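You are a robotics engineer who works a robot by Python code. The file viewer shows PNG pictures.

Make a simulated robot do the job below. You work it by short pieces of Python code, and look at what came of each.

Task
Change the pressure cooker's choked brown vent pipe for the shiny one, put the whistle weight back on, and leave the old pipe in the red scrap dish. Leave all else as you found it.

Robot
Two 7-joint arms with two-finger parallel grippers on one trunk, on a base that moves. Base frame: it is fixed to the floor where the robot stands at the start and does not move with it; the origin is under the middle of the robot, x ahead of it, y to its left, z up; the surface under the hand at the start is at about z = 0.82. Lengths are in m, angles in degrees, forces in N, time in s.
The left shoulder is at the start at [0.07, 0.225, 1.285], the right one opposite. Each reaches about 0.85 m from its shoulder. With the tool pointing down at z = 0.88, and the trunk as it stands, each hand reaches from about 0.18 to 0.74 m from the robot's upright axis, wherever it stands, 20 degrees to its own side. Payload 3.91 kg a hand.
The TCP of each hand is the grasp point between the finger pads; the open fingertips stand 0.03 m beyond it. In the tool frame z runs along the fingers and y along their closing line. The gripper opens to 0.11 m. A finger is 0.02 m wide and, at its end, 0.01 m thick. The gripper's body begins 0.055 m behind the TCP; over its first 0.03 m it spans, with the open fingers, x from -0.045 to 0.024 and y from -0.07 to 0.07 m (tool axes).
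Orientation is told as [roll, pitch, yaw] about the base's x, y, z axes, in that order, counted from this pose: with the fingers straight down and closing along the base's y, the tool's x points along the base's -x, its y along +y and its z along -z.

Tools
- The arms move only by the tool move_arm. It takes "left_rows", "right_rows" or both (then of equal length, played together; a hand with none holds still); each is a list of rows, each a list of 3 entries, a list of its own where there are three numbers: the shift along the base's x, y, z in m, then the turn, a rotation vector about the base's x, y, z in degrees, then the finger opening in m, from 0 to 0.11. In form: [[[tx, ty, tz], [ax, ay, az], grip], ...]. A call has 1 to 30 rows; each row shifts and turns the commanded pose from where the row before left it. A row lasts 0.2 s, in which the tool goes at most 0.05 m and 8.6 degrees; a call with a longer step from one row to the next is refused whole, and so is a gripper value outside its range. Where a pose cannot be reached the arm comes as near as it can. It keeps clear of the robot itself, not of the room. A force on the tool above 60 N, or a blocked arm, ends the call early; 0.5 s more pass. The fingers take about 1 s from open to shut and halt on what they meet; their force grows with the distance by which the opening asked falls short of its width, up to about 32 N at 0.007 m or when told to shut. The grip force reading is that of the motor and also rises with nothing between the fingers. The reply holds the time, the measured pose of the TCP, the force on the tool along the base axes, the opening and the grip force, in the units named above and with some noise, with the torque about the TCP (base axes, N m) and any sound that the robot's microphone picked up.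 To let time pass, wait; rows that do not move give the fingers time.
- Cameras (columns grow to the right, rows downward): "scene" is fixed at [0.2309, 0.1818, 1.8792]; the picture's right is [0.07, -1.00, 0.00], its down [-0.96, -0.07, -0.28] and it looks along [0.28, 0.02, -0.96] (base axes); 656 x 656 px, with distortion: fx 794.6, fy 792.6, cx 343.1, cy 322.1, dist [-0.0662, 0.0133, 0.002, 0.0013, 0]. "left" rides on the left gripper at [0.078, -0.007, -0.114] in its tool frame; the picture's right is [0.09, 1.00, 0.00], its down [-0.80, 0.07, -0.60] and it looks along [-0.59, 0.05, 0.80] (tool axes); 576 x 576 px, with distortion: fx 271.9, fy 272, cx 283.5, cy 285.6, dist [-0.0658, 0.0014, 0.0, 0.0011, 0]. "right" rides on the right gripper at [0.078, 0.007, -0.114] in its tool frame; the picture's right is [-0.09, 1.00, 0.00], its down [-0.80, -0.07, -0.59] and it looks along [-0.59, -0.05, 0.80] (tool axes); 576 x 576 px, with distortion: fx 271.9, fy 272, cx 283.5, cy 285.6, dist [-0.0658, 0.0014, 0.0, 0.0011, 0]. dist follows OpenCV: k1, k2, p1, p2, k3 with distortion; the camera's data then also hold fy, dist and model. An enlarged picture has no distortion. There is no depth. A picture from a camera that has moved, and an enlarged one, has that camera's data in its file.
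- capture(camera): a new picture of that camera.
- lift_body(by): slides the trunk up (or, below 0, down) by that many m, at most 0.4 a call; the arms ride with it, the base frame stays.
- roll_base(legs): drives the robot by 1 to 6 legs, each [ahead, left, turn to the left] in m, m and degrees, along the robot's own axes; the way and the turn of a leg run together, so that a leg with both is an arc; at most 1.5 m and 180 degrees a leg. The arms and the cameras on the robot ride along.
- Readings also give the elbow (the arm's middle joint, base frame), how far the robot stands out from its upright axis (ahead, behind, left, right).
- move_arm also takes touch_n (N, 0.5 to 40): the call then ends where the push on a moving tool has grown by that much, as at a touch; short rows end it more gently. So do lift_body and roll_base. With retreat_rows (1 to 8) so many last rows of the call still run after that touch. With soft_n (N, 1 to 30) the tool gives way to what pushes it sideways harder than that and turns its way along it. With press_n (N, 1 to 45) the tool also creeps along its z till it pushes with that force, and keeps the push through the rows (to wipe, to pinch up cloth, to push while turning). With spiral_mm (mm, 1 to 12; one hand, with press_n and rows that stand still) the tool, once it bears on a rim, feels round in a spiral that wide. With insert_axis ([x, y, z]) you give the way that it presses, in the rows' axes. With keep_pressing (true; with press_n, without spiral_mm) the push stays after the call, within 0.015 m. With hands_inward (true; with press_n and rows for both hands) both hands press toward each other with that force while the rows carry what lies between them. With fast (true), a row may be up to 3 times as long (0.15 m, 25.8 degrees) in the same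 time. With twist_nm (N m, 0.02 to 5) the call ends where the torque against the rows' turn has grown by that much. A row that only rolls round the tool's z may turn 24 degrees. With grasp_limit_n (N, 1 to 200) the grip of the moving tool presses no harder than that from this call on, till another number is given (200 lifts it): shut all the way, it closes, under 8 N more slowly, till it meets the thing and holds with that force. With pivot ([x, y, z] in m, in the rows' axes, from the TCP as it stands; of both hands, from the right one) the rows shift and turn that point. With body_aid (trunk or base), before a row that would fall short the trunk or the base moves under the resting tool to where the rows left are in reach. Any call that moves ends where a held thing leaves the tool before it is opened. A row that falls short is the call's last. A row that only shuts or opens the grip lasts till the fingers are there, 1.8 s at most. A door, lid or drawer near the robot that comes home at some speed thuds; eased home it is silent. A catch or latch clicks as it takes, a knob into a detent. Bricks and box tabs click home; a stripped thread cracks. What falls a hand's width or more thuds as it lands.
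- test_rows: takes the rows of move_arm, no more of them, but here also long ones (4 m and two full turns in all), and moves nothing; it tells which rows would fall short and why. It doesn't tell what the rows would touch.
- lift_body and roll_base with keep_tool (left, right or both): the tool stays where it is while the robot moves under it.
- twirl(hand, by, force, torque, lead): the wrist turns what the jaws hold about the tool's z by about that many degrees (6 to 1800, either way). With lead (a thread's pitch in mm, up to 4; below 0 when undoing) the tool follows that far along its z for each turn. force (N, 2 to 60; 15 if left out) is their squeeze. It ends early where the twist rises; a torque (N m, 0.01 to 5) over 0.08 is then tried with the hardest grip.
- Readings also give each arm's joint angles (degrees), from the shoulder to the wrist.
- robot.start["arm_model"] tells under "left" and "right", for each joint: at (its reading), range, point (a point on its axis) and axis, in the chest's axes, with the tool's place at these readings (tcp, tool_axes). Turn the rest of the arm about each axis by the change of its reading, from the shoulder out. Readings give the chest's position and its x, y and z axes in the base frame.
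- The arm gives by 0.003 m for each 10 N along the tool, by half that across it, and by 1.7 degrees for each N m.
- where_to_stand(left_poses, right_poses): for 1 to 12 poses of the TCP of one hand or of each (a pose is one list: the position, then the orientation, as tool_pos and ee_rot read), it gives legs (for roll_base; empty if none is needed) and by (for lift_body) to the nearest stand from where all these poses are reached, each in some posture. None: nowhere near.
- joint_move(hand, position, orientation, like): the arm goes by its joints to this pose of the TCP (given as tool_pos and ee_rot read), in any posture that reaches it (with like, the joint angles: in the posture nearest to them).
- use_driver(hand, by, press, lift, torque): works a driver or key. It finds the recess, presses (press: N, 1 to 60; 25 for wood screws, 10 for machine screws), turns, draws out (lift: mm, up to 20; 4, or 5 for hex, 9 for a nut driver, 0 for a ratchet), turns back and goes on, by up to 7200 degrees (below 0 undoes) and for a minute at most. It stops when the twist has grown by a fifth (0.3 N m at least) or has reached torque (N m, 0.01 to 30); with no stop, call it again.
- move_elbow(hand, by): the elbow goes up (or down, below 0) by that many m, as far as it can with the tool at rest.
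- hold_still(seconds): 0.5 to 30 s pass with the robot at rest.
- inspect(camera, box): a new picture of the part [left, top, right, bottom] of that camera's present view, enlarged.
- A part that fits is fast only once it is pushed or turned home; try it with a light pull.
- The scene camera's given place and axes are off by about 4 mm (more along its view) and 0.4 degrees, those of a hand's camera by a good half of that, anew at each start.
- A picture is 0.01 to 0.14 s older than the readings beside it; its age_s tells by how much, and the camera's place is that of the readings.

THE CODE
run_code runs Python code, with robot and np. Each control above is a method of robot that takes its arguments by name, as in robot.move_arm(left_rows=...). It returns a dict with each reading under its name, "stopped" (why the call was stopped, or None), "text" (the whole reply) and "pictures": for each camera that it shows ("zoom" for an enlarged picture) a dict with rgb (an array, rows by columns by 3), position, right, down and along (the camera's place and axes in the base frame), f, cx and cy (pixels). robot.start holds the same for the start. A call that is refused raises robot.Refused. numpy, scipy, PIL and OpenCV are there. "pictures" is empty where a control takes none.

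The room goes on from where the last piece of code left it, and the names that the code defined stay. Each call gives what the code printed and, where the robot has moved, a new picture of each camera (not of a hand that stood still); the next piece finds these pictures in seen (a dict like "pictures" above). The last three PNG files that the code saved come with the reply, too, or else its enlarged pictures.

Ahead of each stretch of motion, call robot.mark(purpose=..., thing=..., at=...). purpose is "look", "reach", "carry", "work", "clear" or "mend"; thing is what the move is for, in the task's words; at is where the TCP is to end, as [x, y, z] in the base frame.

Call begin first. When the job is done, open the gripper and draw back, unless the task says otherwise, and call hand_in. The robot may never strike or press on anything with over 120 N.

Request:
begin()

```text
The code runs in /workdir/runs/start0.
t: 0.0
left_tool_pos: [0.3959, 0.4754, 1.1657]
left_ee_rot: [-0.1, 0.0, 0.0]
left_ft_force: [0.1, 0.2, 0.8]
left_wrist_torque: [0.01, 0.02, 0.04]
left_opening: 0.11
left_grasp_force: 0.1
left_joint angles: [-3.5, 120.6, 5.1, 101.6, -84.1, 30.0, 105.6]
left_elbow: [0.1015, 0.4814, 1.4362]
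right_tool_pos: [0.5137, 0.0234, 1.2319]
right_ee_rot: [0.1, 0.0, 0.1]
right_ft_force: [-0.2, 0.3, 0.1]
right_wrist_torque: [0.02, 0.03, 0.0]
right_opening: 0.1099
right_grasp_force: 0.0
right_joint angles: [131.9, -3.2, -115.8, 67.1, -83.6, 48.7, 153.2]
right_elbow: [0.2994, -0.1913, 1.4782]
trunk travel left (down, up): [-0.78, 0.16]
robot x, y, heading: [0.0023, -0.002, 0.3]
stands out: [0.566, 0.265, 0.559, 0.283]
chest position: [0.0045, 0.0028, 1.2847]
chest axes: [[1.0, 0.0, -0.0037], [0.0, 1.0, -0.0023], [0.0037, 0.0023, 1.0]]
at 0 s; pictures: scene, right, left
```

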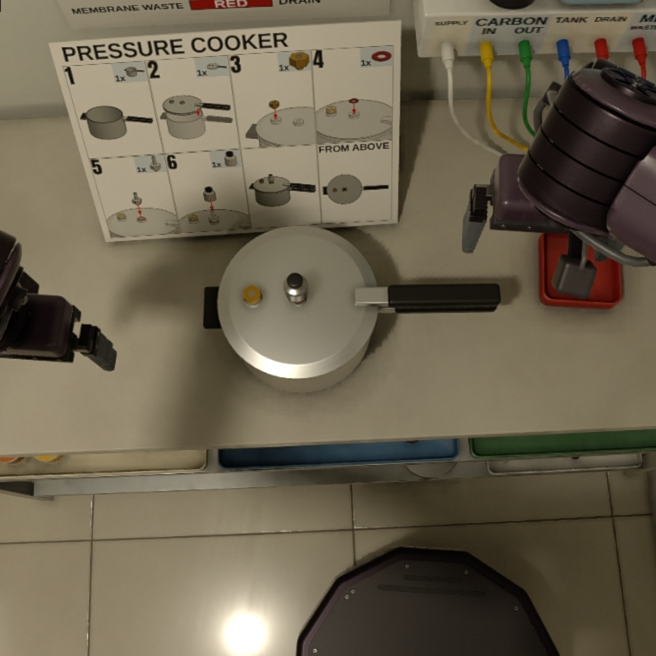

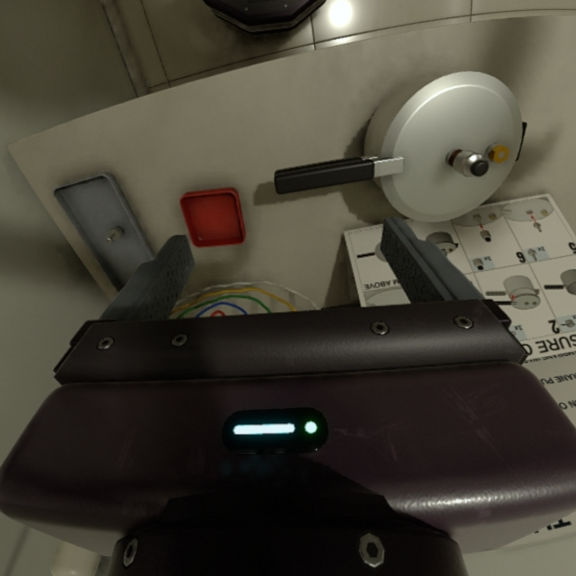

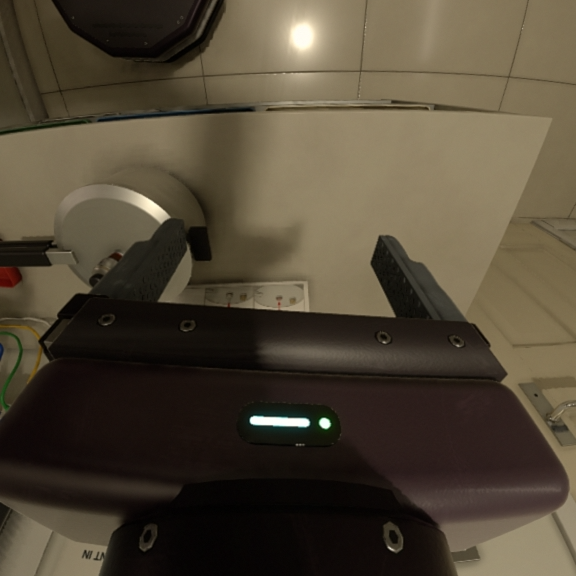

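```python
from PIL import Image
print(robot.start.keys())
for k,v in robot.start['pictures'].items():
    print(k,{a:b for a,b in v.items() if a!='rgb'})
def zoom(cam,box,name):
    r=robot.inspect(camera=cam,box=box)
    p=r['pictures']['zoom']
    Image.fromarray(p['rgb']).save(name)
    print({a:b for a,b in p.items() if a!='rgb'},p['rgb'].shape)
    return p
z1=zoom('scene',[40,10,410,250],'a.png')
z2=zoom('scene',[235,235,345,345],'b.png')
z3=zoom('right',[40,160,170,290],'c.png')
```

```text
dict_keys(['stopped', 'text', 't', 'left_tool_pos', 'left_ee_rot', 'left_ft_force', 'left_wrist_torque', 'left_opening', 'left_grasp_force', 'left_joint angles', 'left_elbow', 'right_tool_pos', 'right_ee_rot', 'right_ft_force', 'right_wrist_torque', 'right_opening', 'right_grasp_force', 'right_joint angles', 'right_elbow', 'trunk travel left (down, up)', 'robot x, y, heading', 'stands out', 'chest position', 'chest axes', 'pictures', 'arm_model'])
scene {'position': array([0.2309, 0.1818, 1.8792]), 'right': array([ 0.0739, -0.9973,  0.    ]), 'down': array([-0.9573, -0.0709, -0.2804]), 'along': array([ 0.2797,  0.0207, -0.9599]), 'f': 794.6, 'cx': 343.1, 'cy': 322.1, 'fy': 792.6, 'dist': array([-0.0662,  0.0133,  0.002 ,  0.0013,  0.    ]), 'model': 'radial', 'age_s': 0.037}
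right {'position': array([0.4372, 0.0312, 1.3472]), 'right': array([ 0.0886,  0.996 , -0.0022]), 'down': array([ 0.8013, -0.0699,  0.5941]), 'along': array([ 0.5917, -0.0544, -0.8044]), 'f': 271.9, 'cx': 283.5, 'cy': 285.6, 'fy': 272.0, 'dist': array([-0.0658,  0.0014,  0.    ,  0.0011,  0.    ]), 'model': 'radial', 'age_s': 0.032}
left {'position': array([0.3188, 0.4695, 1.2807]), 'right': array([-0.0894,  0.996 , -0.    ]), 'down': array([0.8015, 0.072 , 0.5937]), 'along': array([ 0.5913,  0.0531, -0.8047]), 'f': 271.9, 'cx': 283.5, 'cy': 285.6, 'fy': 272.0, 'dist': array([-0.0658,  0.0014,  0.    ,  0.0011,  0.    ]), 'model': 'radial', 'age_s': 0.035}
{'position': array([0.2309, 0.1818, 1.8792]), 'right': array([ 0.0739, -0.9973,  0.    ]), 'down': array([-0.9573, -0.0709, -0.2804]), 'along': array([ 0.2797,  0.0207, -0.9599]), 'f': 1379.6, 'cx': 538.7, 'cy': 611.4, 'age_s': 0.037} (656, 656, 3)
{'position': array([0.2309, 0.1818, 1.8792]), 'right': array([ 0.0739, -0.9973,  0.    ]), 'down': array([-0.9573, -0.0709, -0.2804]), 'along': array([ 0.2797,  0.0207, -0.9599]), 'f': 4714.0, 'cx': 643.8, 'cy': 519.7, 'age_s': 0.037} (656, 656, 3)
{'position': array([0.4372, 0.0312, 1.3472]), 'right': array([ 0.0886,  0.996 , -0.0022]), 'down': array([ 0.8013, -0.0699,  0.5941]), 'along': array([ 0.5917, -0.0544, -0.8044]), 'f': 1045.7, 'cx': 1018.3, 'cy': 540.9, 'age_s': 0.032} (576, 576, 3)
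at 0 s; pictures: a.png, b.png, c.png
```

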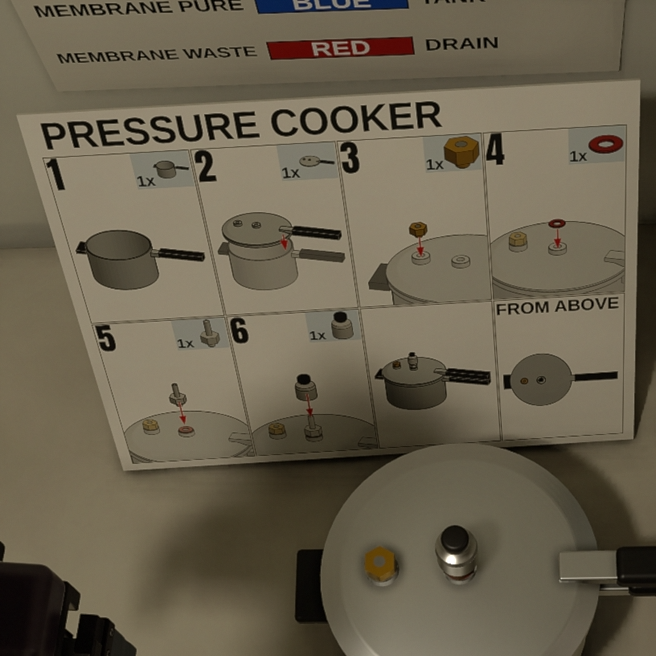

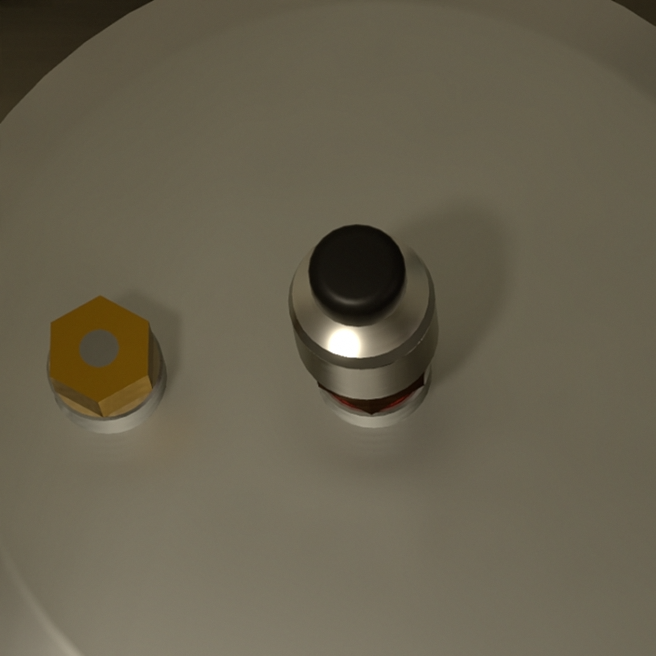

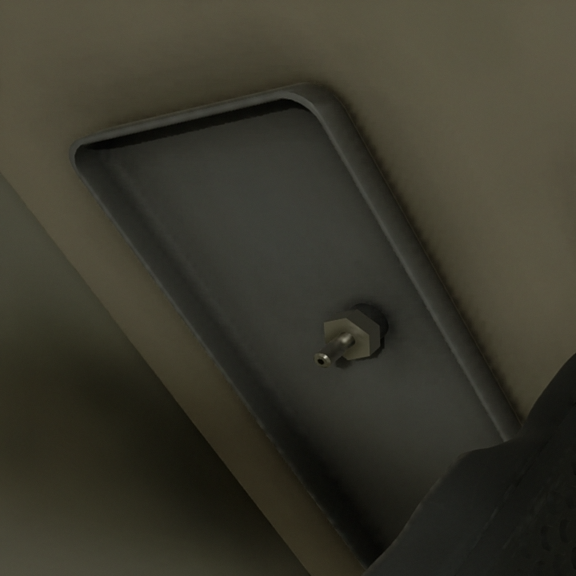

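```python
z4=zoom('scene',[85,140,255,250],'a.png')
z5=zoom('right',[435,125,515,205],'b.png')
z6=zoom('left',[70,230,150,310],'c.png')
```

```text
{'position': array([0.2309, 0.1818, 1.8792]), 'right': array([ 0.0739, -0.9973,  0.    ]), 'down': array([-0.9573, -0.0709, -0.2804]), 'along': array([ 0.2797,  0.0207, -0.9599]), 'f': 3010.3, 'cx': 990.4, 'cy': 815.6, 'age_s': 0.037} (656, 656, 3)
{'position': array([0.4372, 0.0312, 1.3472]), 'right': array([ 0.0886,  0.996 , -0.0022]), 'down': array([ 0.8013, -0.0699,  0.5941]), 'along': array([ 0.5917, -0.0544, -0.8044]), 'f': 1640.6, 'cx': -937.9, 'cy': 1063.2, 'age_s': 0.032} (576, 576, 3)
{'position': array([0.3188, 0.4695, 1.2807]), 'right': array([-0.0894,  0.996 , -0.    ]), 'down': array([0.8015, 0.072 , 0.5937]), 'along': array([ 0.5913,  0.0531, -0.8047]), 'f': 1765.0, 'cx': 1458.6, 'cy': 394.8, 'age_s': 0.035} (576, 576, 3)
at 0 s; pictures: a.png, b.png, c.png
```

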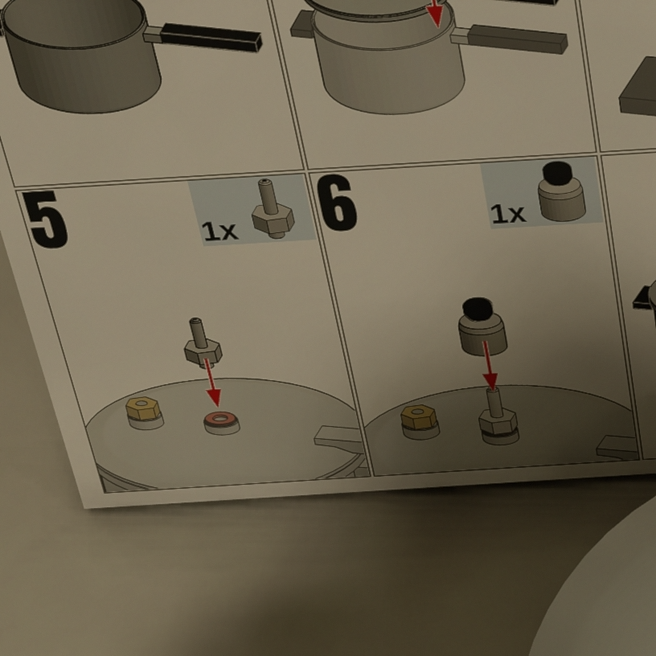

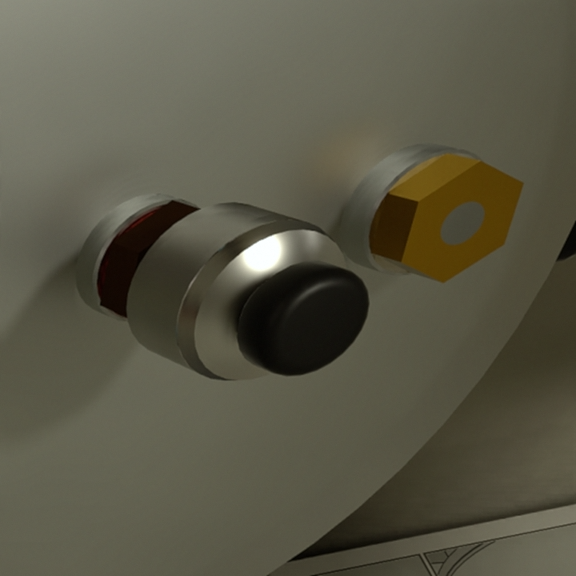

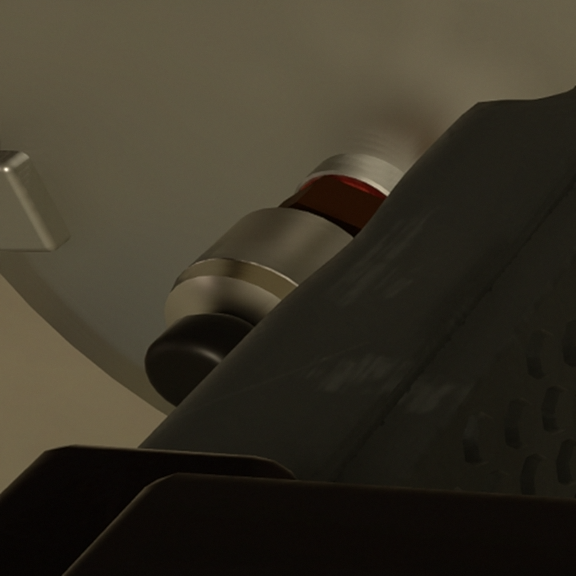

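```python
import cv2
def ray(p,u,v):
    if 'dist' in p and p['dist'] is not None:
        K=np.array([[p['f'],0,p['cx']],[0,p.get('fy',p['f']),p['cy']],[0,0,1]])
        x,y=cv2.undistortPointsIter(np.array([[[u,v]]],float),K,np.array(p['dist'],float),None,None,(3,100,1e-9))[0,0]
    else:
        x=(u-p['cx'])/p['f'];y=(v-p['cy'])/p['f']
    d=x*np.array(p['right'])+y*np.array(p['down'])+np.array(p['along'])
    return np.array(p['position'],float),d/np.linalg.norm(d)
def tri(*obs):
    A=np.zeros((3,3));b=np.zeros(3);rs=[ray(*o) for o in obs]
    for o,d in rs:
        M=np.eye(3)-np.outer(d,d);A+=M;b+=M@o
    X=np.linalg.solve(A,b)
    return X,[round(float(np.linalg.norm(np.cross(X-o,d))),4) for o,d in rs]
def onz(p,u,v,z):
    o,d=ray(p,u,v);return o+d*(z-o[2])/d[2]
def proj(p,X):
    X=np.array(X,float)-np.array(p['position'])
    c=np.stack([X@np.array(p['right']),X@np.array(p['down']),X@np.array(p['along'])],-1)
    x=c[...,0]/c[...,2];y=c[...,1]/c[...,2]
    if 'dist' in p:
        k1,k2,p1,p2,k3=p['dist'];r2=x*x+y*y;s=1+k1*r2+k2*r2*r2
        x,y=x*s+2*p1*x*y+p2*(r2+2*x*x),y*s+p1*(r2+2*y*y)+2*p2*x*y
    return np.stack([p['f']*x+p['cx'],p.get('fy',p['f'])*y+p['cy']],-1)
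np.set_printoptions(precision=4,suppress=True)
print('knob top',tri((z2,357,267),(z5,313,320)))
print('plug top',tri((z2,99,348),(z5,462,223)))
S=robot.start['pictures']
print('handle end',tri((S['scene'],499,285),(S['right'],276,192)))
print('dish corner',tri((S['scene'],541,303),(S['right'],237,189)), tri((S['scene'],621,303),(S['right'],181,194)))
print('pipe base',onz(z3,366,326,0.823),'tip',onz(z3,322,360,0.865))
for uv in [(55,190),(110,173),(156,260),(117,285)]: print(onz(S['right'],*uv,0.83))
z7=zoom('scene',[520,215,640,335],'a.png')
z8=zoom('right',[95,212,139,256],'b.png')
z9=zoom('right',[165,170,265,270],'c.png')
```

```text
knob top (array([0.5295, 0.2597, 1.0138]), [0.0004, 0.0004])
plug top (array([0.5246, 0.3147, 0.9683]), [0.0002, 0.0002])
handle end (array([0.5689, 0.0081, 0.9282]), [0.0027, 0.0027])
dish corner (array([ 0.5912, -0.0744,  0.8081]), [0.0016, 0.0016]) (array([ 0.5591, -0.146 ,  0.9216]), [0.0032, 0.0032])
pipe base [ 0.6478 -0.3435  0.823 ] tip [ 0.647  -0.3444  0.865 ]
[ 0.5439 -0.4342  0.83  ]
[ 0.528  -0.3049  0.83  ]
[ 0.7214 -0.2832  0.83  ]
[ 0.7806 -0.4071  0.83  ]
{'position': array([0.2309, 0.1818, 1.8792]), 'right': array([ 0.0739, -0.9973,  0.    ]), 'down': array([-0.9573, -0.0709, -0.2804]), 'along': array([ 0.2797,  0.0207, -0.9599]), 'f': 4258.6, 'cx': -950.3, 'cy': 584.7, 'age_s': 0.037} (656, 656, 3)
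{'position': array([0.4372, 0.0312, 1.3472]), 'right': array([ 0.0886,  0.996 , -0.0022]), 'down': array([ 0.8013, -0.0699,  0.5941]), 'along': array([ 0.5917, -0.0544, -0.8044]), 'f': 3198.7, 'cx': 2314.0, 'cy': 916.7, 'age_s': 0.032} (576, 576, 3)
{'position': array([0.4372, 0.0312, 1.3472]), 'right': array([ 0.0886,  0.996 , -0.0022]), 'down': array([ 0.8013, -0.0699,  0.5941]), 'along': array([ 0.5917, -0.0544, -0.8044]), 'f': 1515.0, 'cx': 678.9, 'cy': 662.0, 'age_s': 0.032} (576, 576, 3)
at 0 s; pictures: a.png, b.png, c.png
```

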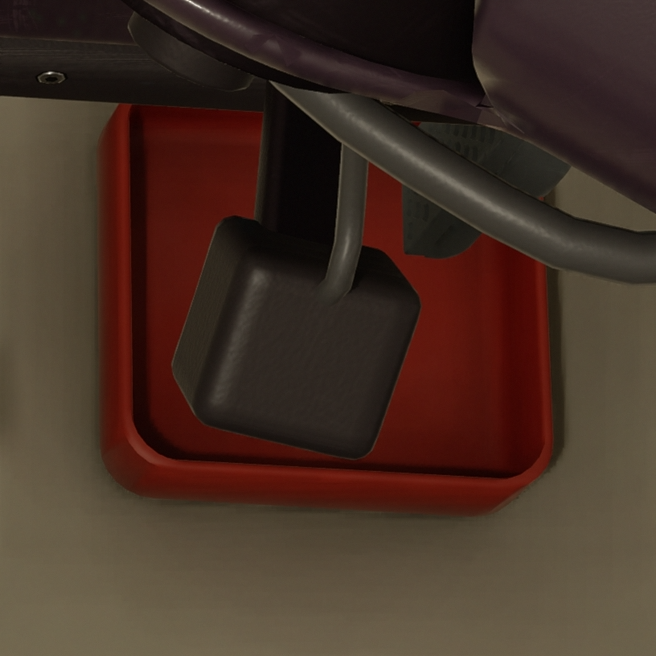

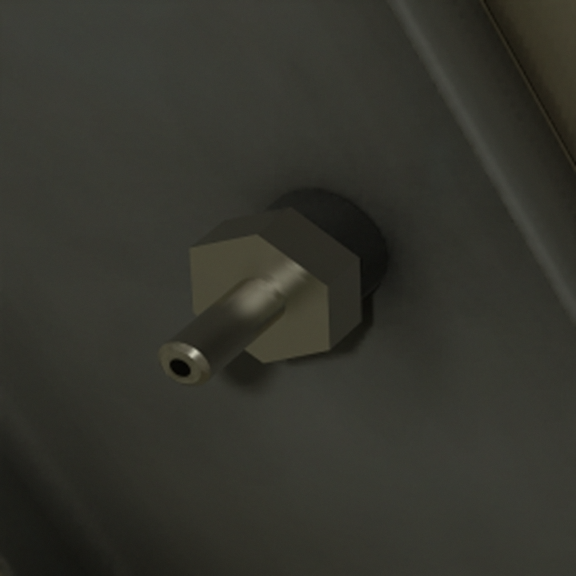

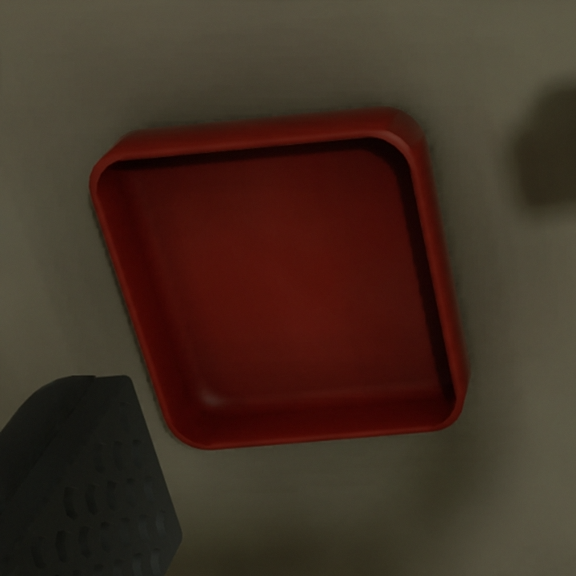

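```python
def circ(c,r,z,n=90,ph=0):
    a=np.linspace(0,2*np.pi,n+1)+np.radians(ph)
    return np.stack([c[0]+r*np.cos(a),c[1]+r*np.sin(a),np.full_like(a,z)],-1)
def overlay(p,curves,name,gain=1.5):
    im=np.clip(p['rgb'].astype(float)*gain,0,255).astype(np.uint8).copy()
    cols=[(255,0,0),(0,255,0),(0,200,255),(255,255,0),(255,0,255),(255,255,255),(255,128,0)]
    for i,c in enumerate(curves):
        q=proj(p,c)
        cv2.polylines(im,[np.round(q*16).astype(np.int32)],False,cols[i%7],1,cv2.LINE_AA,4)
    Image.fromarray(im).save(name)
c=(0.5295,0.2597)
cs=[circ(c,.0093,1.012),circ(c,.0145,0.994),circ(c,.015,0.972),circ(c,.012,0.956),circ(c,.012,0.950)]
overlay(z2,cs,'a.png');overlay(z5,cs,'b.png');overlay(z6,cs,'c.png')
print(robot.where_to_stand(left_poses=[[0.53,0.26,1.01,0,0,0],[0.53,0.26,1.07,0,0,0]],right_poses=[[0.53,0.26,0.988,0,0,30],[0.53,0.26,0.988,0,0,90],[0.53,0.26,1.05,0,0,30],[0.647,-0.344,0.862,0,0,0],[0.62,-0.12,0.87,0,0,0]])['text'])
print(robot.start['arm_model'])
```

```text
legs: [[0.075, 0.15, 0.0], [0.0, 0.0, 30.0]]
by: 0.1
{'left': {'at': [-3.5, 120.65, 5.14, 101.58, -84.11, 30.0, 105.56], 'range': [[-66.0, 170.0], [-23.0, 147.0], [-147.0, 147.0], [2.0, 144.0], [-84.0, 84.0], [-115.0, 115.0], [-172.0, 172.0]], 'point': [[0.0652, 0.1521, 0.0008], [0.0652, 0.2221, 0.0009], [0.0679, 0.2994, 0.0469], [0.094, 0.4789, 0.1546], [0.3757, 0.4337, 0.141], [0.3862, 0.47, 0.0762], [0.3866, 0.4702, 0.0212]], 'axis': [[0.0, -1.0, -0.0023], [0.9984, 0.0001, -0.0573], [-0.0292, -0.8591, -0.5109], [0.0402, 0.5097, -0.8594], [-0.2291, -0.8325, -0.5044], [-0.9633, 0.2683, -0.0053], [-0.0065, -0.0036, 1.0]], 'slides': [False, False, False, False, False, False, False], 'tcp': [0.3875, 0.4707, -0.1138], 'tool_axes': [[-1.0, 0.0001, -0.0065], [0.0, 1.0, 0.0036],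 [0.0065, 0.0036, -1.0]]}, 'right': {'at': [131.86, -3.19, -115.83, 67.08, -83.64, 48.73, 153.16], 'range': [[-66.0, 170.0], [-23.0, 147.0], [-147.0, 147.0], [2.0, 144.0], [-84.0, 84.0], [-115.0, 115.0], [-172.0, 172.0]], 'point': [[0.0652, -0.1579, 0.0001], [0.0652, -0.2279, -0.0001], [0.1319, -0.2231, 0.0601], [0.2927, -0.1937, 0.1936], [0.4535, 0.0424, 0.1898], [0.5041, 0.0171, 0.1406], [0.5045, 0.0174, 0.0856]], 'axis': [[0.0, -1.0, -0.0023], [0.6701, 0.0017, -0.7423], [0.7411, 0.054, 0.6692], [-0.6211, 0.4335, 0.6529], [0.5835, -0.3005, 0.7545], [0.4513, 0.8924, 0.0064], [0.0069, 0.0037, -1.0]], 'slides': [False, False, False, False, False, False, False], 'tcp': [0.5054, 0.0178, -0.0494], 'tool_axes': [[-1.0, -0.0003, -0.0069], [-0.0003, 1.0, 0.0037], [0.0069, 0.0037, -1.0]]}}
at 0 s; pictures: scene, a.png, b.png, c.png
```

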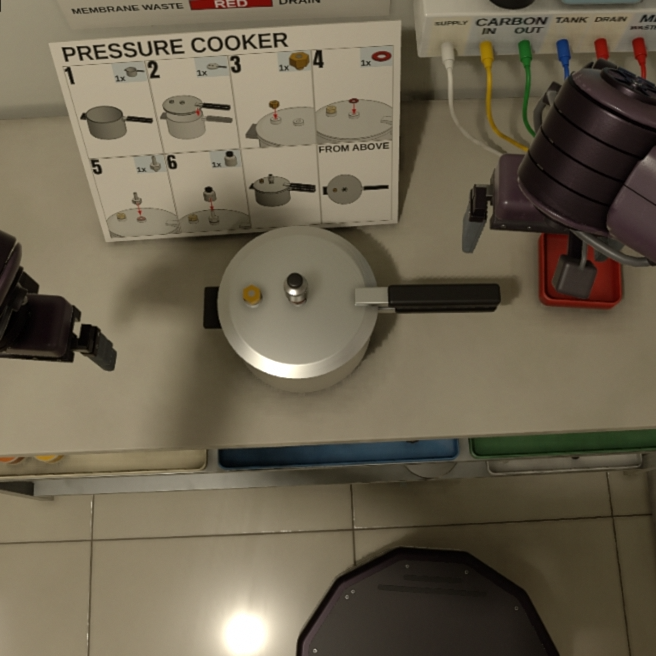

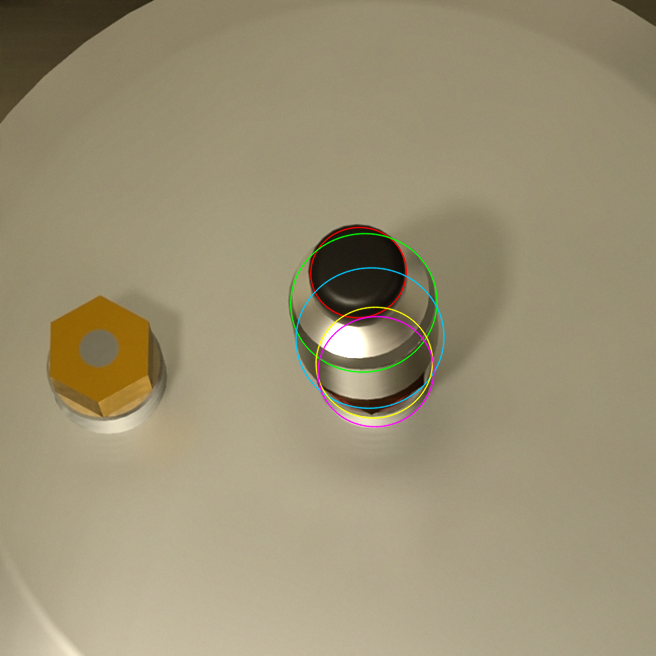

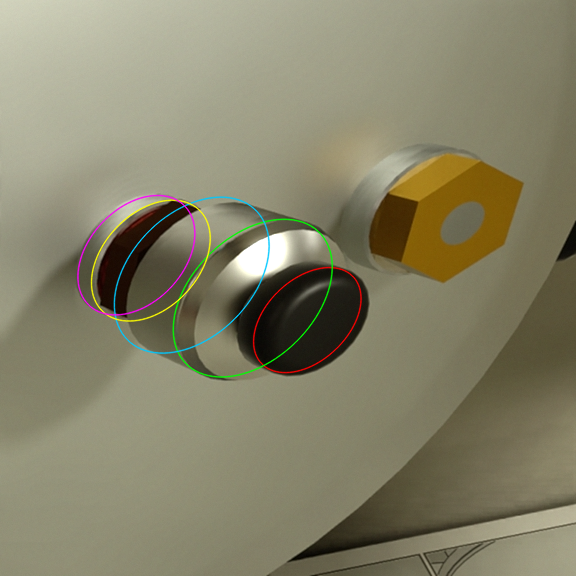

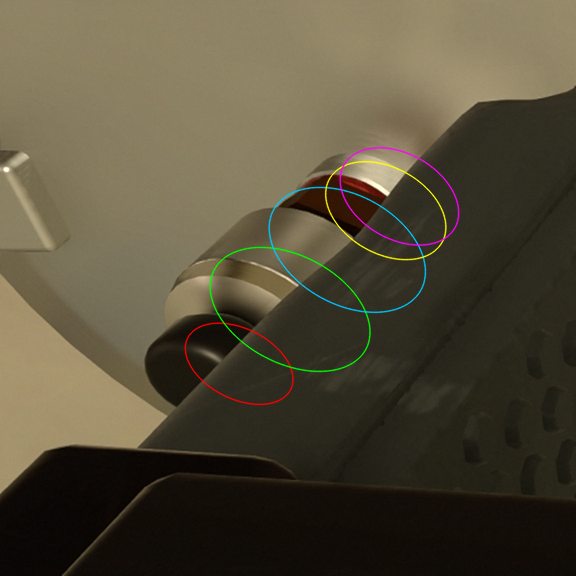

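```python
R0=np.array(robot.start['right_tool_pos']);L0=np.array(robot.start['left_tool_pos'])
for P,yaws in [([0.53,0.26,0.988],[-30,0,30,60,90,120]),([0.647,-0.344,0.862],[-30,0,30,60,90]),([0.62,-0.12,0.87],[0,30,60])]:
    for y in yaws:
        r=robot.test_rows(right_rows=[[list(np.array(P)-R0),[0,0,y],0.05]])
        print(P,y,r['text'],'|',robot.where_to_stand(right_poses=[P+[0,0,y]])['text'].replace('\n',' '))
for y in [-90,-60,-30,0,30]:
    print(y,robot.test_rows(left_rows=[[list(np.array([0.53,0.26,1.01])-L0),[0,0,y],0.05]])['text'])
```

```text
[0.53, 0.26, 0.988] -30 right hand would fall short: row 1 (row 1: the arm would meet the robot's body; short by 0.219 m and 19.0 degrees; no clear posture reaches the last pose from here; it does with the base 0.0 m ahead and 0.2 to the left and the trunk moved by 0.15; it does with the tool turned by [26.0, -15.0, 0.0] degrees about the base axes; with body_aid the robot looks for a place from which the rows are in reach) | legs: [[0.0, 0.15, 0.0], [0.0, 0.0, 15.0]] by: 0.0
[0.53, 0.26, 0.988] 0 right hand would fall short: row 1 (row 1: the arm would meet the robot's body; short by 0.219 m and 0.0 degrees; no clear posture reaches the last pose from here; it does with the base 0.0 m ahead and 0.2 to the left; it does with the tool turned by [21.0, -21.0, 0.0] degrees about the base axes; with body_aid the robot looks for a place from which the rows are in reach) | legs: [[0.075, 0.15, 0.0]] by: 0.0
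[0.53, 0.26, 0.988] 30 right hand would fall short: row 1 (row 1: the arm would meet the robot's body; short by 0.219 m and 19.0 degrees; no clear posture reaches the last pose from here; it does with the base 0.141 m ahead and 0.141 to the left; it does with the tool turned by [29.0, -8.0, 0.0] degrees about the base axes; with body_aid the robot looks for a place from which the rows are in reach) | legs: [[0.075, 0.15, 0.0]] by: 0.0
[0.53, 0.26, 0.988] 60 right hand would fall short: row 1 (row 1: the arm would meet the robot's body; short by 0.227 m and 40.0 degrees; no clear posture reaches the last pose from here; it does with the base 0.141 m ahead and 0.141 to the left; it does with the tool turned by [26.0, -15.0, 0.0] degrees about the base axes; with body_aid the robot looks for a place from which the rows are in reach) | legs: [[0.075, 0.15, 0.0]] by: 0.0
[0.53, 0.26, 0.988] 90 right hand would fall short: row 1 (row 1: the arm would meet the robot's body; short by 0.227 m and 60.0 degrees; no clear posture reaches the last pose from here; it does with the base 0.141 m ahead and 0.141 to the left; with body_aid the robot looks for a place from which the rows are in reach) | legs: [[0.075, 0.15, 0.0]] by: 0.0
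[0.53, 0.26, 0.988] 120 right hand would fall short: row 1 (row 1: the arm would meet the robot's body; short by 0.226 m and 79.0 degrees; no clear posture reaches the last pose from here; it does with the base 0.141 m ahead and 0.141 to the left; it does with the tool turned by [29.0, -8.0, 0.0] degrees about the base axes; with body_aid the robot looks for a place from which the rows are in reach) | legs: [[0.075, 0.15, 0.0]] by: 0.0
[0.647, -0.344, 0.862] -30 every row is in reach | legs: [[0.075, -0.075, 0.0]] by: -0.1
[0.647, -0.344, 0.862] 0 every row is in reach | legs: [[0.075, -0.075, 0.0]] by: -0.1
[0.647, -0.344, 0.862] 30 every row is in reach | legs: [[0.075, -0.075, 0.0]] by: -0.1
[0.647, -0.344, 0.862] 60 every row is in reach | legs: [[0.075, -0.075, 0.0]] by: -0.1
[0.647, -0.344, 0.862] 90 every row is in reach | legs: [[0.075, -0.075, 0.0]] by: -0.1
[0.62, -0.12, 0.87] 0 every row is in reach | legs: [[0.075, 0.075, 0.0]] by: 0.0
[0.62, -0.12, 0.87] 30 every row is in reach | legs: [[0.075, 0.075, 0.0]] by: 0.0
[0.62, -0.12, 0.87] 60 every row is in reach | legs: [[0.075, 0.075, 0.0]] by: 0.0
-90 every row is in reach
-60 every row is in reach
-30 every row is in reach
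0 every row is in reach
30 every row is in reach
at 0 s; pictures: scene
```

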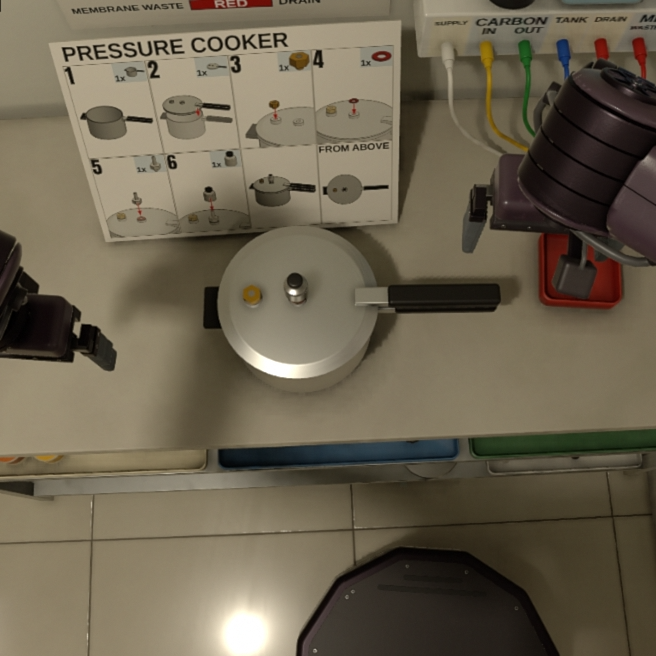

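```python
def Rz(a):
    a=np.radians(a);return np.array([[np.cos(a),-np.sin(a),0],[np.sin(a),np.cos(a),0],[0,0,1]])
print('edge',[onz(S['scene'],u,v,0.82) for u,v in [(0,456),(330,441),(650,427)]])
print('base',[onz(S['scene'],u,v,0.28) for u,v in [(400,548),(460,551),(530,587),(327,583),(298,648)]])
for uv in [(191,248),(257,234),(327,286),(329,349),(263,362)]: print(onz(z8,*uv,0.843))
def emu(b,h,tz,seq,hand):
    cur=(R0 if hand=='right' else L0).copy();cy=0;rows=[]
    for P,y in seq:
        q=Rz(-h)@(np.array(P)-np.array([b[0],b[1],tz]));yr=y-h
        rows.append([list(q-cur),[0,0,yr-cy],0.04]);cur=q;cy=yr
    return robot.test_rows(**{hand+'_rows':rows})['text'][:260]
C=[0.53,0.258]
seqR=[(C+[1.07],4),(C+[0.988],4),(C+[0.988],64),(C+[0.988],124),(C+[0.988],184),(C+[0.988],64),(C+[1.05],64),([0.61,-0.11,1.0],20),([0.61,-0.11,0.865],20),([0.647,-0.344,0.93],0),([0.647,-0.344,0.862],0)]
seqL=[(C+[1.09],0),(C+[1.01],0),(C+[1.07],0),([0.42,0.55,1.07],0)]
for b,h,tz in [((0.05,0.15),30,0),((0.05,0.15),30,0.1),((0.05,0.12),20,0),((0.05,0.12),20,0.1),((0.04,0.1),30,0.05)]:
    print(b,h,tz,'\n  R',emu(b,h,tz,seqR,'right'),'\n  L',emu(b,h,tz,seqL,'left'))
zoom('left',[0,300,130,430],'a.png');zoom('right',[160,220,340,400],'b.png');zoom('scene',[400,0,656,256],'c.png');
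```

```text
edge [array([0.3188, 0.6503, 0.82  ]), array([0.3734, 0.2099, 0.82  ]), array([ 0.4231, -0.219 ,  0.82  ])]
base [array([0.248 , 0.0723, 0.28  ]), array([ 0.2507, -0.0443,  0.28  ]), array([ 0.1926, -0.1817,  0.28  ]), array([0.1723, 0.2087, 0.28  ]), array([0.0501, 0.2541, 0.28  ])]
[ 0.6359 -0.3499  0.843 ]
[ 0.6344 -0.3375  0.843 ]
[ 0.6447 -0.3301  0.843 ]
[ 0.6561 -0.3351  0.843 ]
[ 0.6575 -0.3477  0.843 ]
(0.05, 0.15) 30 0 
  R right hand would fall short: row 1, 2, 8 (row 1: joint 5, 7 at its end (1 is at the shoulder); short by 0.108 m and 12.0 degrees; another posture of the arm reaches the last pose; with body_aid the robot looks for a place from which the rows are in reach) 
  L left hand would fall short: row 1, 2, 3, 4 (row 1: joint 2, 5 at its end (1 is at the shoulder); short by 0.266 m and 13.0 degrees; another posture of the arm reaches the last pose; with body_aid the robot looks for a place from which the rows are in reach)
(0.05, 0.15) 30 0.1 
  R right hand would fall short: row 1, 2 (row 1: joint 5, 7 at its end (1 is at the shoulder); short by 0.154 m and 13.0 degrees; another posture of the arm reaches the last pose; with body_aid the robot looks for a place from which the rows are in reach) 
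  L left hand would fall short: row 1, 2, 3, 4 (row 1: joint 1, 2 at its end (1 is at the shoulder); short by 0.277 m and 13.0 degrees; another posture of the arm reaches the last pose; with body_aid the robot looks for a place from which the rows are in reach)
(0.05, 0.12) 20 0 
  R right hand would fall short: row 1, 2 (row 1: joint 5, 7 at its end (1 is at the shoulder); short by 0.033 m and 3.0 degrees; another posture of the arm reaches the last pose; with body_aid the robot looks for a place from which the rows are in reach) 
  L left hand would fall short: row 1, 2, 3, 4 (row 1: joint 2, 5 at its end (1 is at the shoulder); short by 0.169 m and 6.0 degrees; another posture of the arm reaches the last pose; with body_aid the robot looks for a place from which the rows are in reach)
(0.05, 0.12) 20 0.1 
  R every row is in reach 
  L left hand would fall short: row 1, 2, 3, 4 (row 1: joint 1, 2 at its end (1 is at the shoulder); short by 0.184 m and 6.0 degrees; another posture of the arm reaches the last pose; with body_aid the robot looks for a place from which the rows are in reach)
(0.04, 0.1) 30 0.05 
  R right hand would fall short: row 1, 2 (row 1: joint 5, 7 at its end (1 is at the shoulder); short by 0.097 m and 10.0 degrees; another posture of the arm reaches the last pose; with body_aid the robot looks for a place from which the rows are in reach) 
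  L left hand would fall short: row 1, 2, 3, 4 (row 1: joint 1, 2, 5 at its end (1 is at the shoulder); short by 0.243 m and 12.0 degrees; another posture of the arm reaches the last pose; with body_aid the robot looks for a place from which the rows are in reach)
{'position': array([0.3188, 0.4695, 1.2807]), 'right': array([-0.0894,  0.996 , -0.    ]), 'down': array([0.8015, 0.072 , 0.5937]), 'along': array([ 0.5913,  0.0531, -0.8047]), 'f': 961.3, 'cx': 1131.9, 'cy': -25.8, 'age_s': 0.035} (576, 576, 3)
{'position': array([0.4372, 0.0312, 1.3472]), 'right': array([ 0.0886,  0.996 , -0.0022]), 'down': array([ 0.8013, -0.0699,  0.5941]), 'along': array([ 0.5917, -0.0544, -0.8044]), 'f': 849.3, 'cx': 397.1, 'cy': 208.6, 'age_s': 0.032} (576, 576, 3)
{'position': array([0.2309, 0.1818, 1.8792]), 'right': array([ 0.0739, -0.9973,  0.    ]), 'down': array([-0.9573, -0.0709, -0.2804]), 'along': array([ 0.2797,  0.0207, -0.9599]), 'f': 1974.1, 'cx': -139.5, 'cy': 820.8, 'age_s': 0.037} (656, 656, 3)
at 0 s; pictures: scene, a.png, b.png, c.png
```

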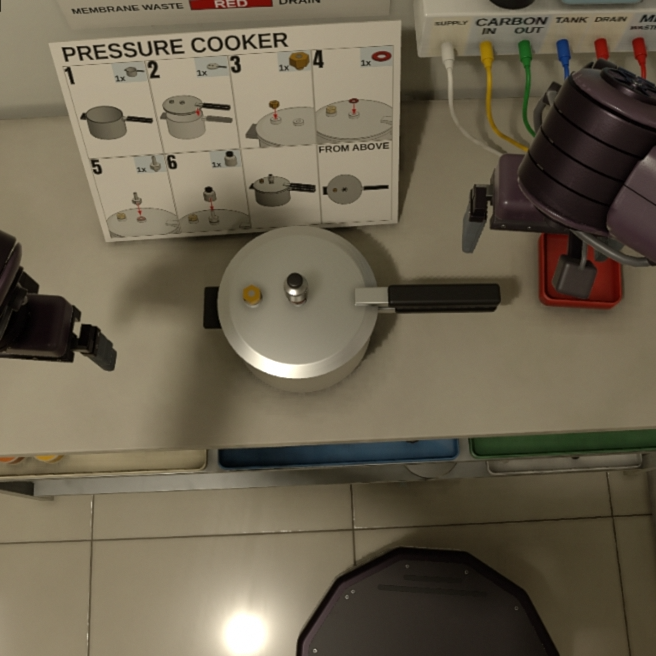

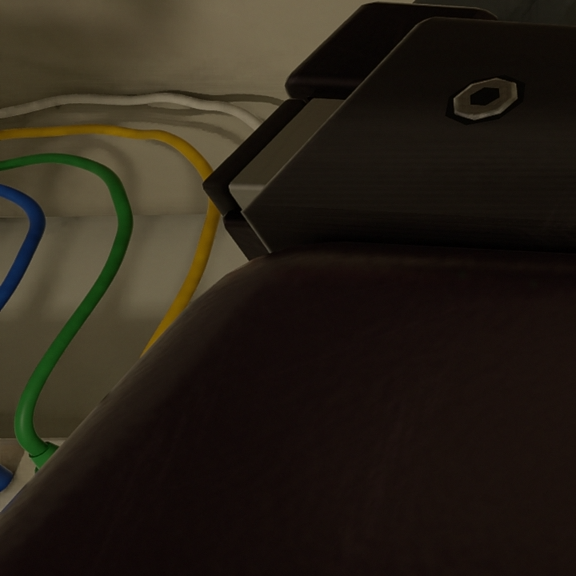

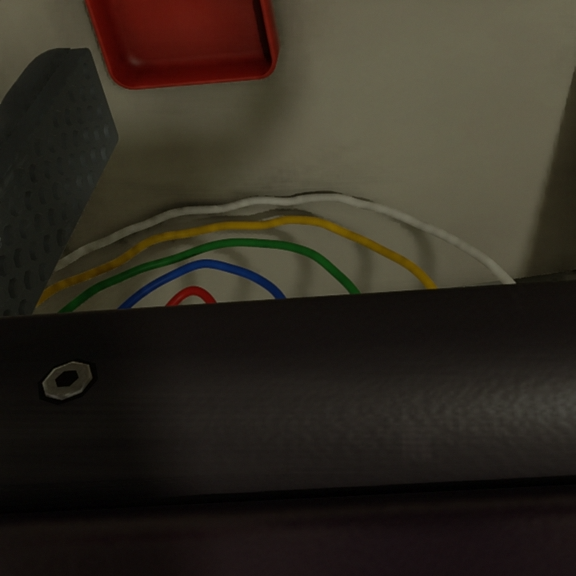

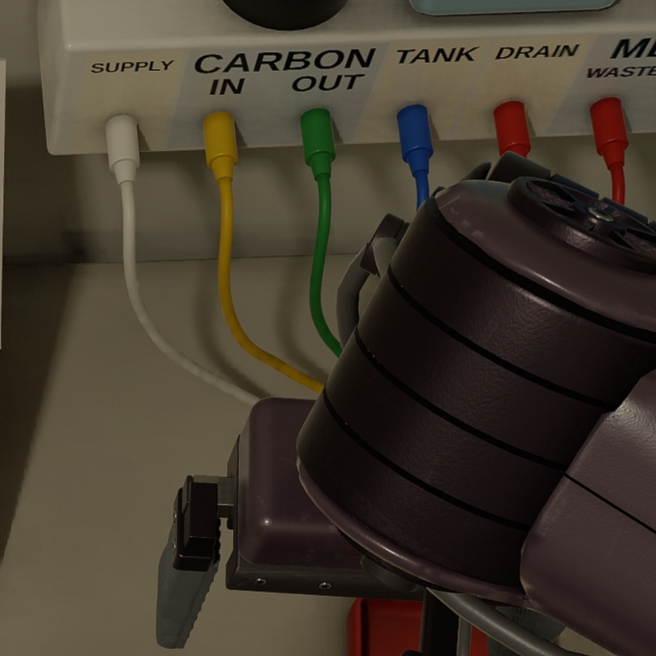

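```python
import time
t0=time.time()
def okrel(hand,q,yaws):
    cur=(R0 if hand=='right' else L0)
    q=np.array(q)
    rows=[[list(q+[0,0,0.08]-cur),[0,0,yaws[0]],0.04],[[0,0,-0.08],[0,0,0],0.04]]
    for a,b in zip(yaws,yaws[1:]): rows.append([[0,0,0],[0,0,b-a],0.04])
    t=robot.test_rows(**{hand+'_rows':rows})['text']
    return 'ok' if t.startswith('every') else t[t.find('short:')+6:][:48]
for tz in [0,0.1]:
  for x in [0.46,0.52]:
    for y in [0.0,0.05,0.1,0.15]:
        print(tz,x,y,'L',okrel('left',[x,y,1.01-tz],[-40]),'| R',okrel('right',[x,y,0.988-tz],[45,135]))
print(time.time()-t0)
```

```text
0 0.46 0.0 L  row 1, 2 (row 1: joint 1, 2, 5 at its end (1 is | R ok
0 0.46 0.05 L  row 1, 2 (row 1: joint 1, 2, 5 at its end (1 is | R ok
0 0.46 0.1 L  row 1, 2 (row 1: joint 1, 2, 5 at its end (1 is | R ok
0 0.46 0.15 L ok | R  row 1 (row 1: the arm would meet the robot's bo
0 0.52 0.0 L  row 1, 2 (row 1: joint 2, 5 at its end (1 is at | R ok
0 0.52 0.05 L  row 1, 2 (row 1: joint 1, 2, 5 at its end (1 is | R ok
0 0.52 0.1 L  row 1, 2 (row 1: joint 1, 2, 5 at its end (1 is | R ok
0 0.52 0.15 L  row 1, 2 (row 1: joint 1, 2, 5 at its end (1 is | R  row 1, 2, 3 (row 1: the arm would meet the robo
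0.1 0.46 0.0 L  row 1, 2 (row 1: joint 1, 2 at its end (1 is at | R ok
0.1 0.46 0.05 L  row 1, 2 (row 1: joint 1, 2 at its end (1 is at | R ok
0.1 0.46 0.1 L  row 1, 2 (row 1: joint 1, 2 at its end (1 is at | R ok
0.1 0.46 0.15 L  row 1, 2 (row 1: joint 1, 2 at its end (1 is at | R  row 2 (row 2: the arm would meet the robot's bo
0.1 0.52 0.0 L  row 1, 2 (row 1: joint 1, 2 at its end (1 is at | R ok
0.1 0.52 0.05 L  row 1, 2 (row 1: joint 1, 2 at its end (1 is at | R ok
0.1 0.52 0.1 L  row 1, 2 (row 1: joint 1, 2 at its end (1 is at | R ok
0.1 0.52 0.15 L  row 1, 2 (row 1: joint 1, 2 at its end (1 is at | R  row 1, 2, 3 (row 1: the arm would meet the robo
10.811459302902222
at 0 s; pictures: scene
```

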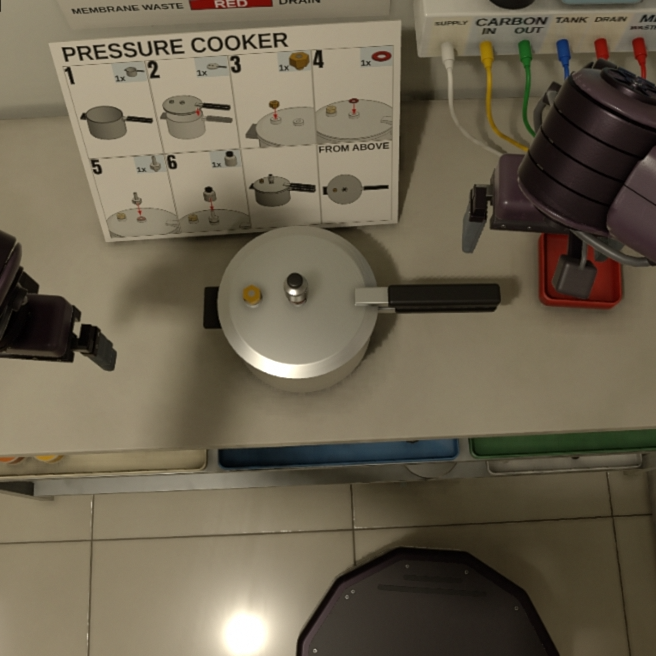

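```python
from scipy.spatial.transform import Rotation as Ro
T0=np.diag([-1.,1,-1])
def toolR(rot): return Ro.from_euler('xyz',rot,degrees=True).as_matrix()@T0
def t2b(r,hand,pts): return np.array(r[hand+'_tool_pos'])+np.array(pts)@toolR(r[hand+'_ee_rot']).T
def fingers(r,hand):
    w=r[hand+'_opening']/2
    return [t2b(r,hand,[[.01,s*w,0],[.01,s*w,.03],[-.01,s*w,.03],[-.01,s*w,0],[.01,s*w,0]]) for s in(-1,1)]
def zoom(cam,box,name=None):
    p=robot.inspect(camera=cam,box=[int(round(b)) for b in box])['pictures']['zoom']
    if name: Image.fromarray(p['rgb']).save(name)
    return p
fl1=zoom('left',[130,200,220,290]);fl2=zoom('left',[345,215,435,305])
fr1=zoom('right',[135,220,225,310]);fr2=zoom('right',[355,200,445,290])
ims=[]
for p,h in [(fl1,'left'),(fl2,'left'),(fr1,'right'),(fr2,'right')]:
    overlay(p,fingers(robot.start,h),'t.jpg',2.0);ims.append(np.array(Image.open('t.jpg')))
Image.fromarray(np.hstack(ims[:2])).save('a.png');Image.fromarray(np.hstack(ims[2:])).save('b.png')
```

```text
at 0 s; pictures: a.png, b.png
```

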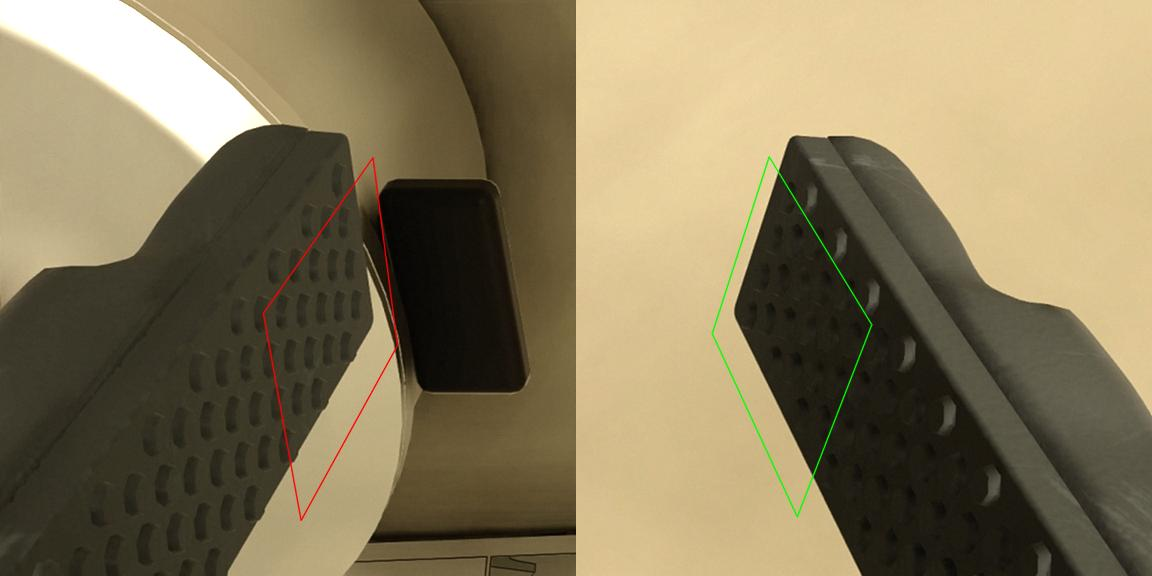

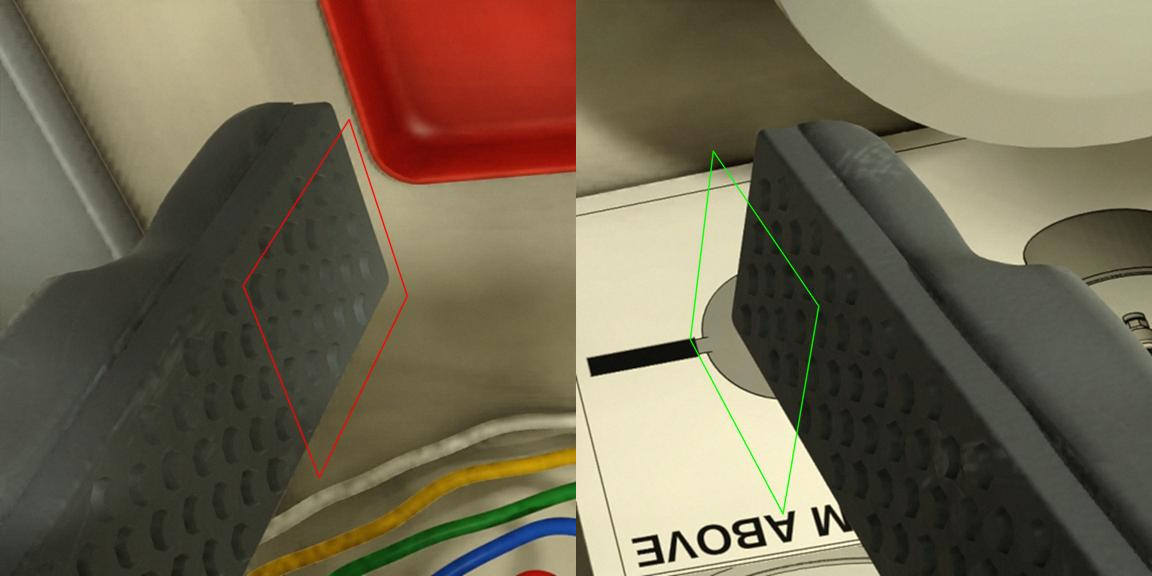

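```python
last=robot.start
def show(r,hands=('left','right')):
    print('t',r['t'],'stopped:',r['stopped'])
    for h in hands:
        print(h,'pos',r[h+'_tool_pos'],'rot',r[h+'_ee_rot'],'F',r[h+'_ft_force'],'T',r[h+'_wrist_torque'],'open',r[h+'_opening'],'gf',r[h+'_grasp_force'],'q',r[h+'_joint angles'])
def plan(hand,way,rot=None,grip=None,g0=None,n=None,vmax=0.04,wmax=7.5,rnd=0.03,start=None):
    p0=np.array(last[hand+'_tool_pos'] if start is None else start,float)
    pts=[p0]+[np.array(w,float) for w in way]
    d=[pts[0]]
    for a,b,c in zip(pts,pts[1:],pts[2:]):
        r1=min(rnd,np.linalg.norm(b-a)/2);r2=min(rnd,np.linalg.norm(c-b)/2)
        A=b+(a-b)/np.linalg.norm(a-b)*r1;B=b+(c-b)/np.linalg.norm(c-b)*r2
        for t in np.linspace(0,1,15): d.append((1-t)**2*A+2*t*(1-t)*b+t*t*B)
    d.append(pts[-1]);d=np.array(d)
    s=np.r_[0,np.cumsum(np.linalg.norm(np.diff(d,axis=0),axis=1)+1e-12)]
    rv=np.zeros(3)
    if rot is not None:
        rv=np.degrees((Ro.from_euler('xyz',rot,degrees=True)*Ro.from_euler('xyz',last[hand+'_ee_rot'],degrees=True).inv()).as_rotvec())
    def prof(n):
        w=np.minimum(np.minimum(np.arange(1,n+1),np.arange(n,0,-1)),3.);return w/w.sum()
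    if n is None:
        n=2
        while prof(n).max()*s[-1]>vmax or prof(n).max()*np.linalg.norm(rv)>wmax: n+=1
    w=prof(n);u=np.r_[0,np.cumsum(w)]
    P=np.stack([np.interp(u*s[-1],s,d[:,i]) for i in range(3)],-1)
    return [[(P[i+1]-P[i]).tolist(),(rv*w[i]).tolist(),float(grip)] for i in range(n)]
def mv(hand,rows,**k):
    global last
    last=robot.move_arm(**{hand+'_rows':rows},**k);show(last,(hand,));return last
robot.mark(purpose='reach',thing='whistle weight',at=[0.529,0.258,1.011])
rows=plan('left',[[0.529,0.258,1.11],[0.529,0.258,1.07]],[0,0,0],0.06)
print(robot.test_rows(left_rows=rows)['text'])
mv('left',rows)
def zat(cam,X,half,name=None):
    p=robot.capture(camera=cam)['pictures'][cam];u,v=proj(p,X)
    return zoom(cam,[u-half,v-half,u+half,v+half],name)
zl1=zat('left',[0.529,0.28,0.985],70,'a.png')
```

```text
every row is in reach
t 2.5 stopped: None
left pos [0.5273, 0.2576, 1.0693] rot [0.1, 0.2, 0.0] F [-0.6, -1.2, 0.2] T [0.02, 0.01, -0.01] open 0.0603 gf 0.0 q [-52.3, 144.0, 42.6, 94.1, -65.1, 27.8, 141.7]
at 2 s; pictures: scene, left, a.png
```

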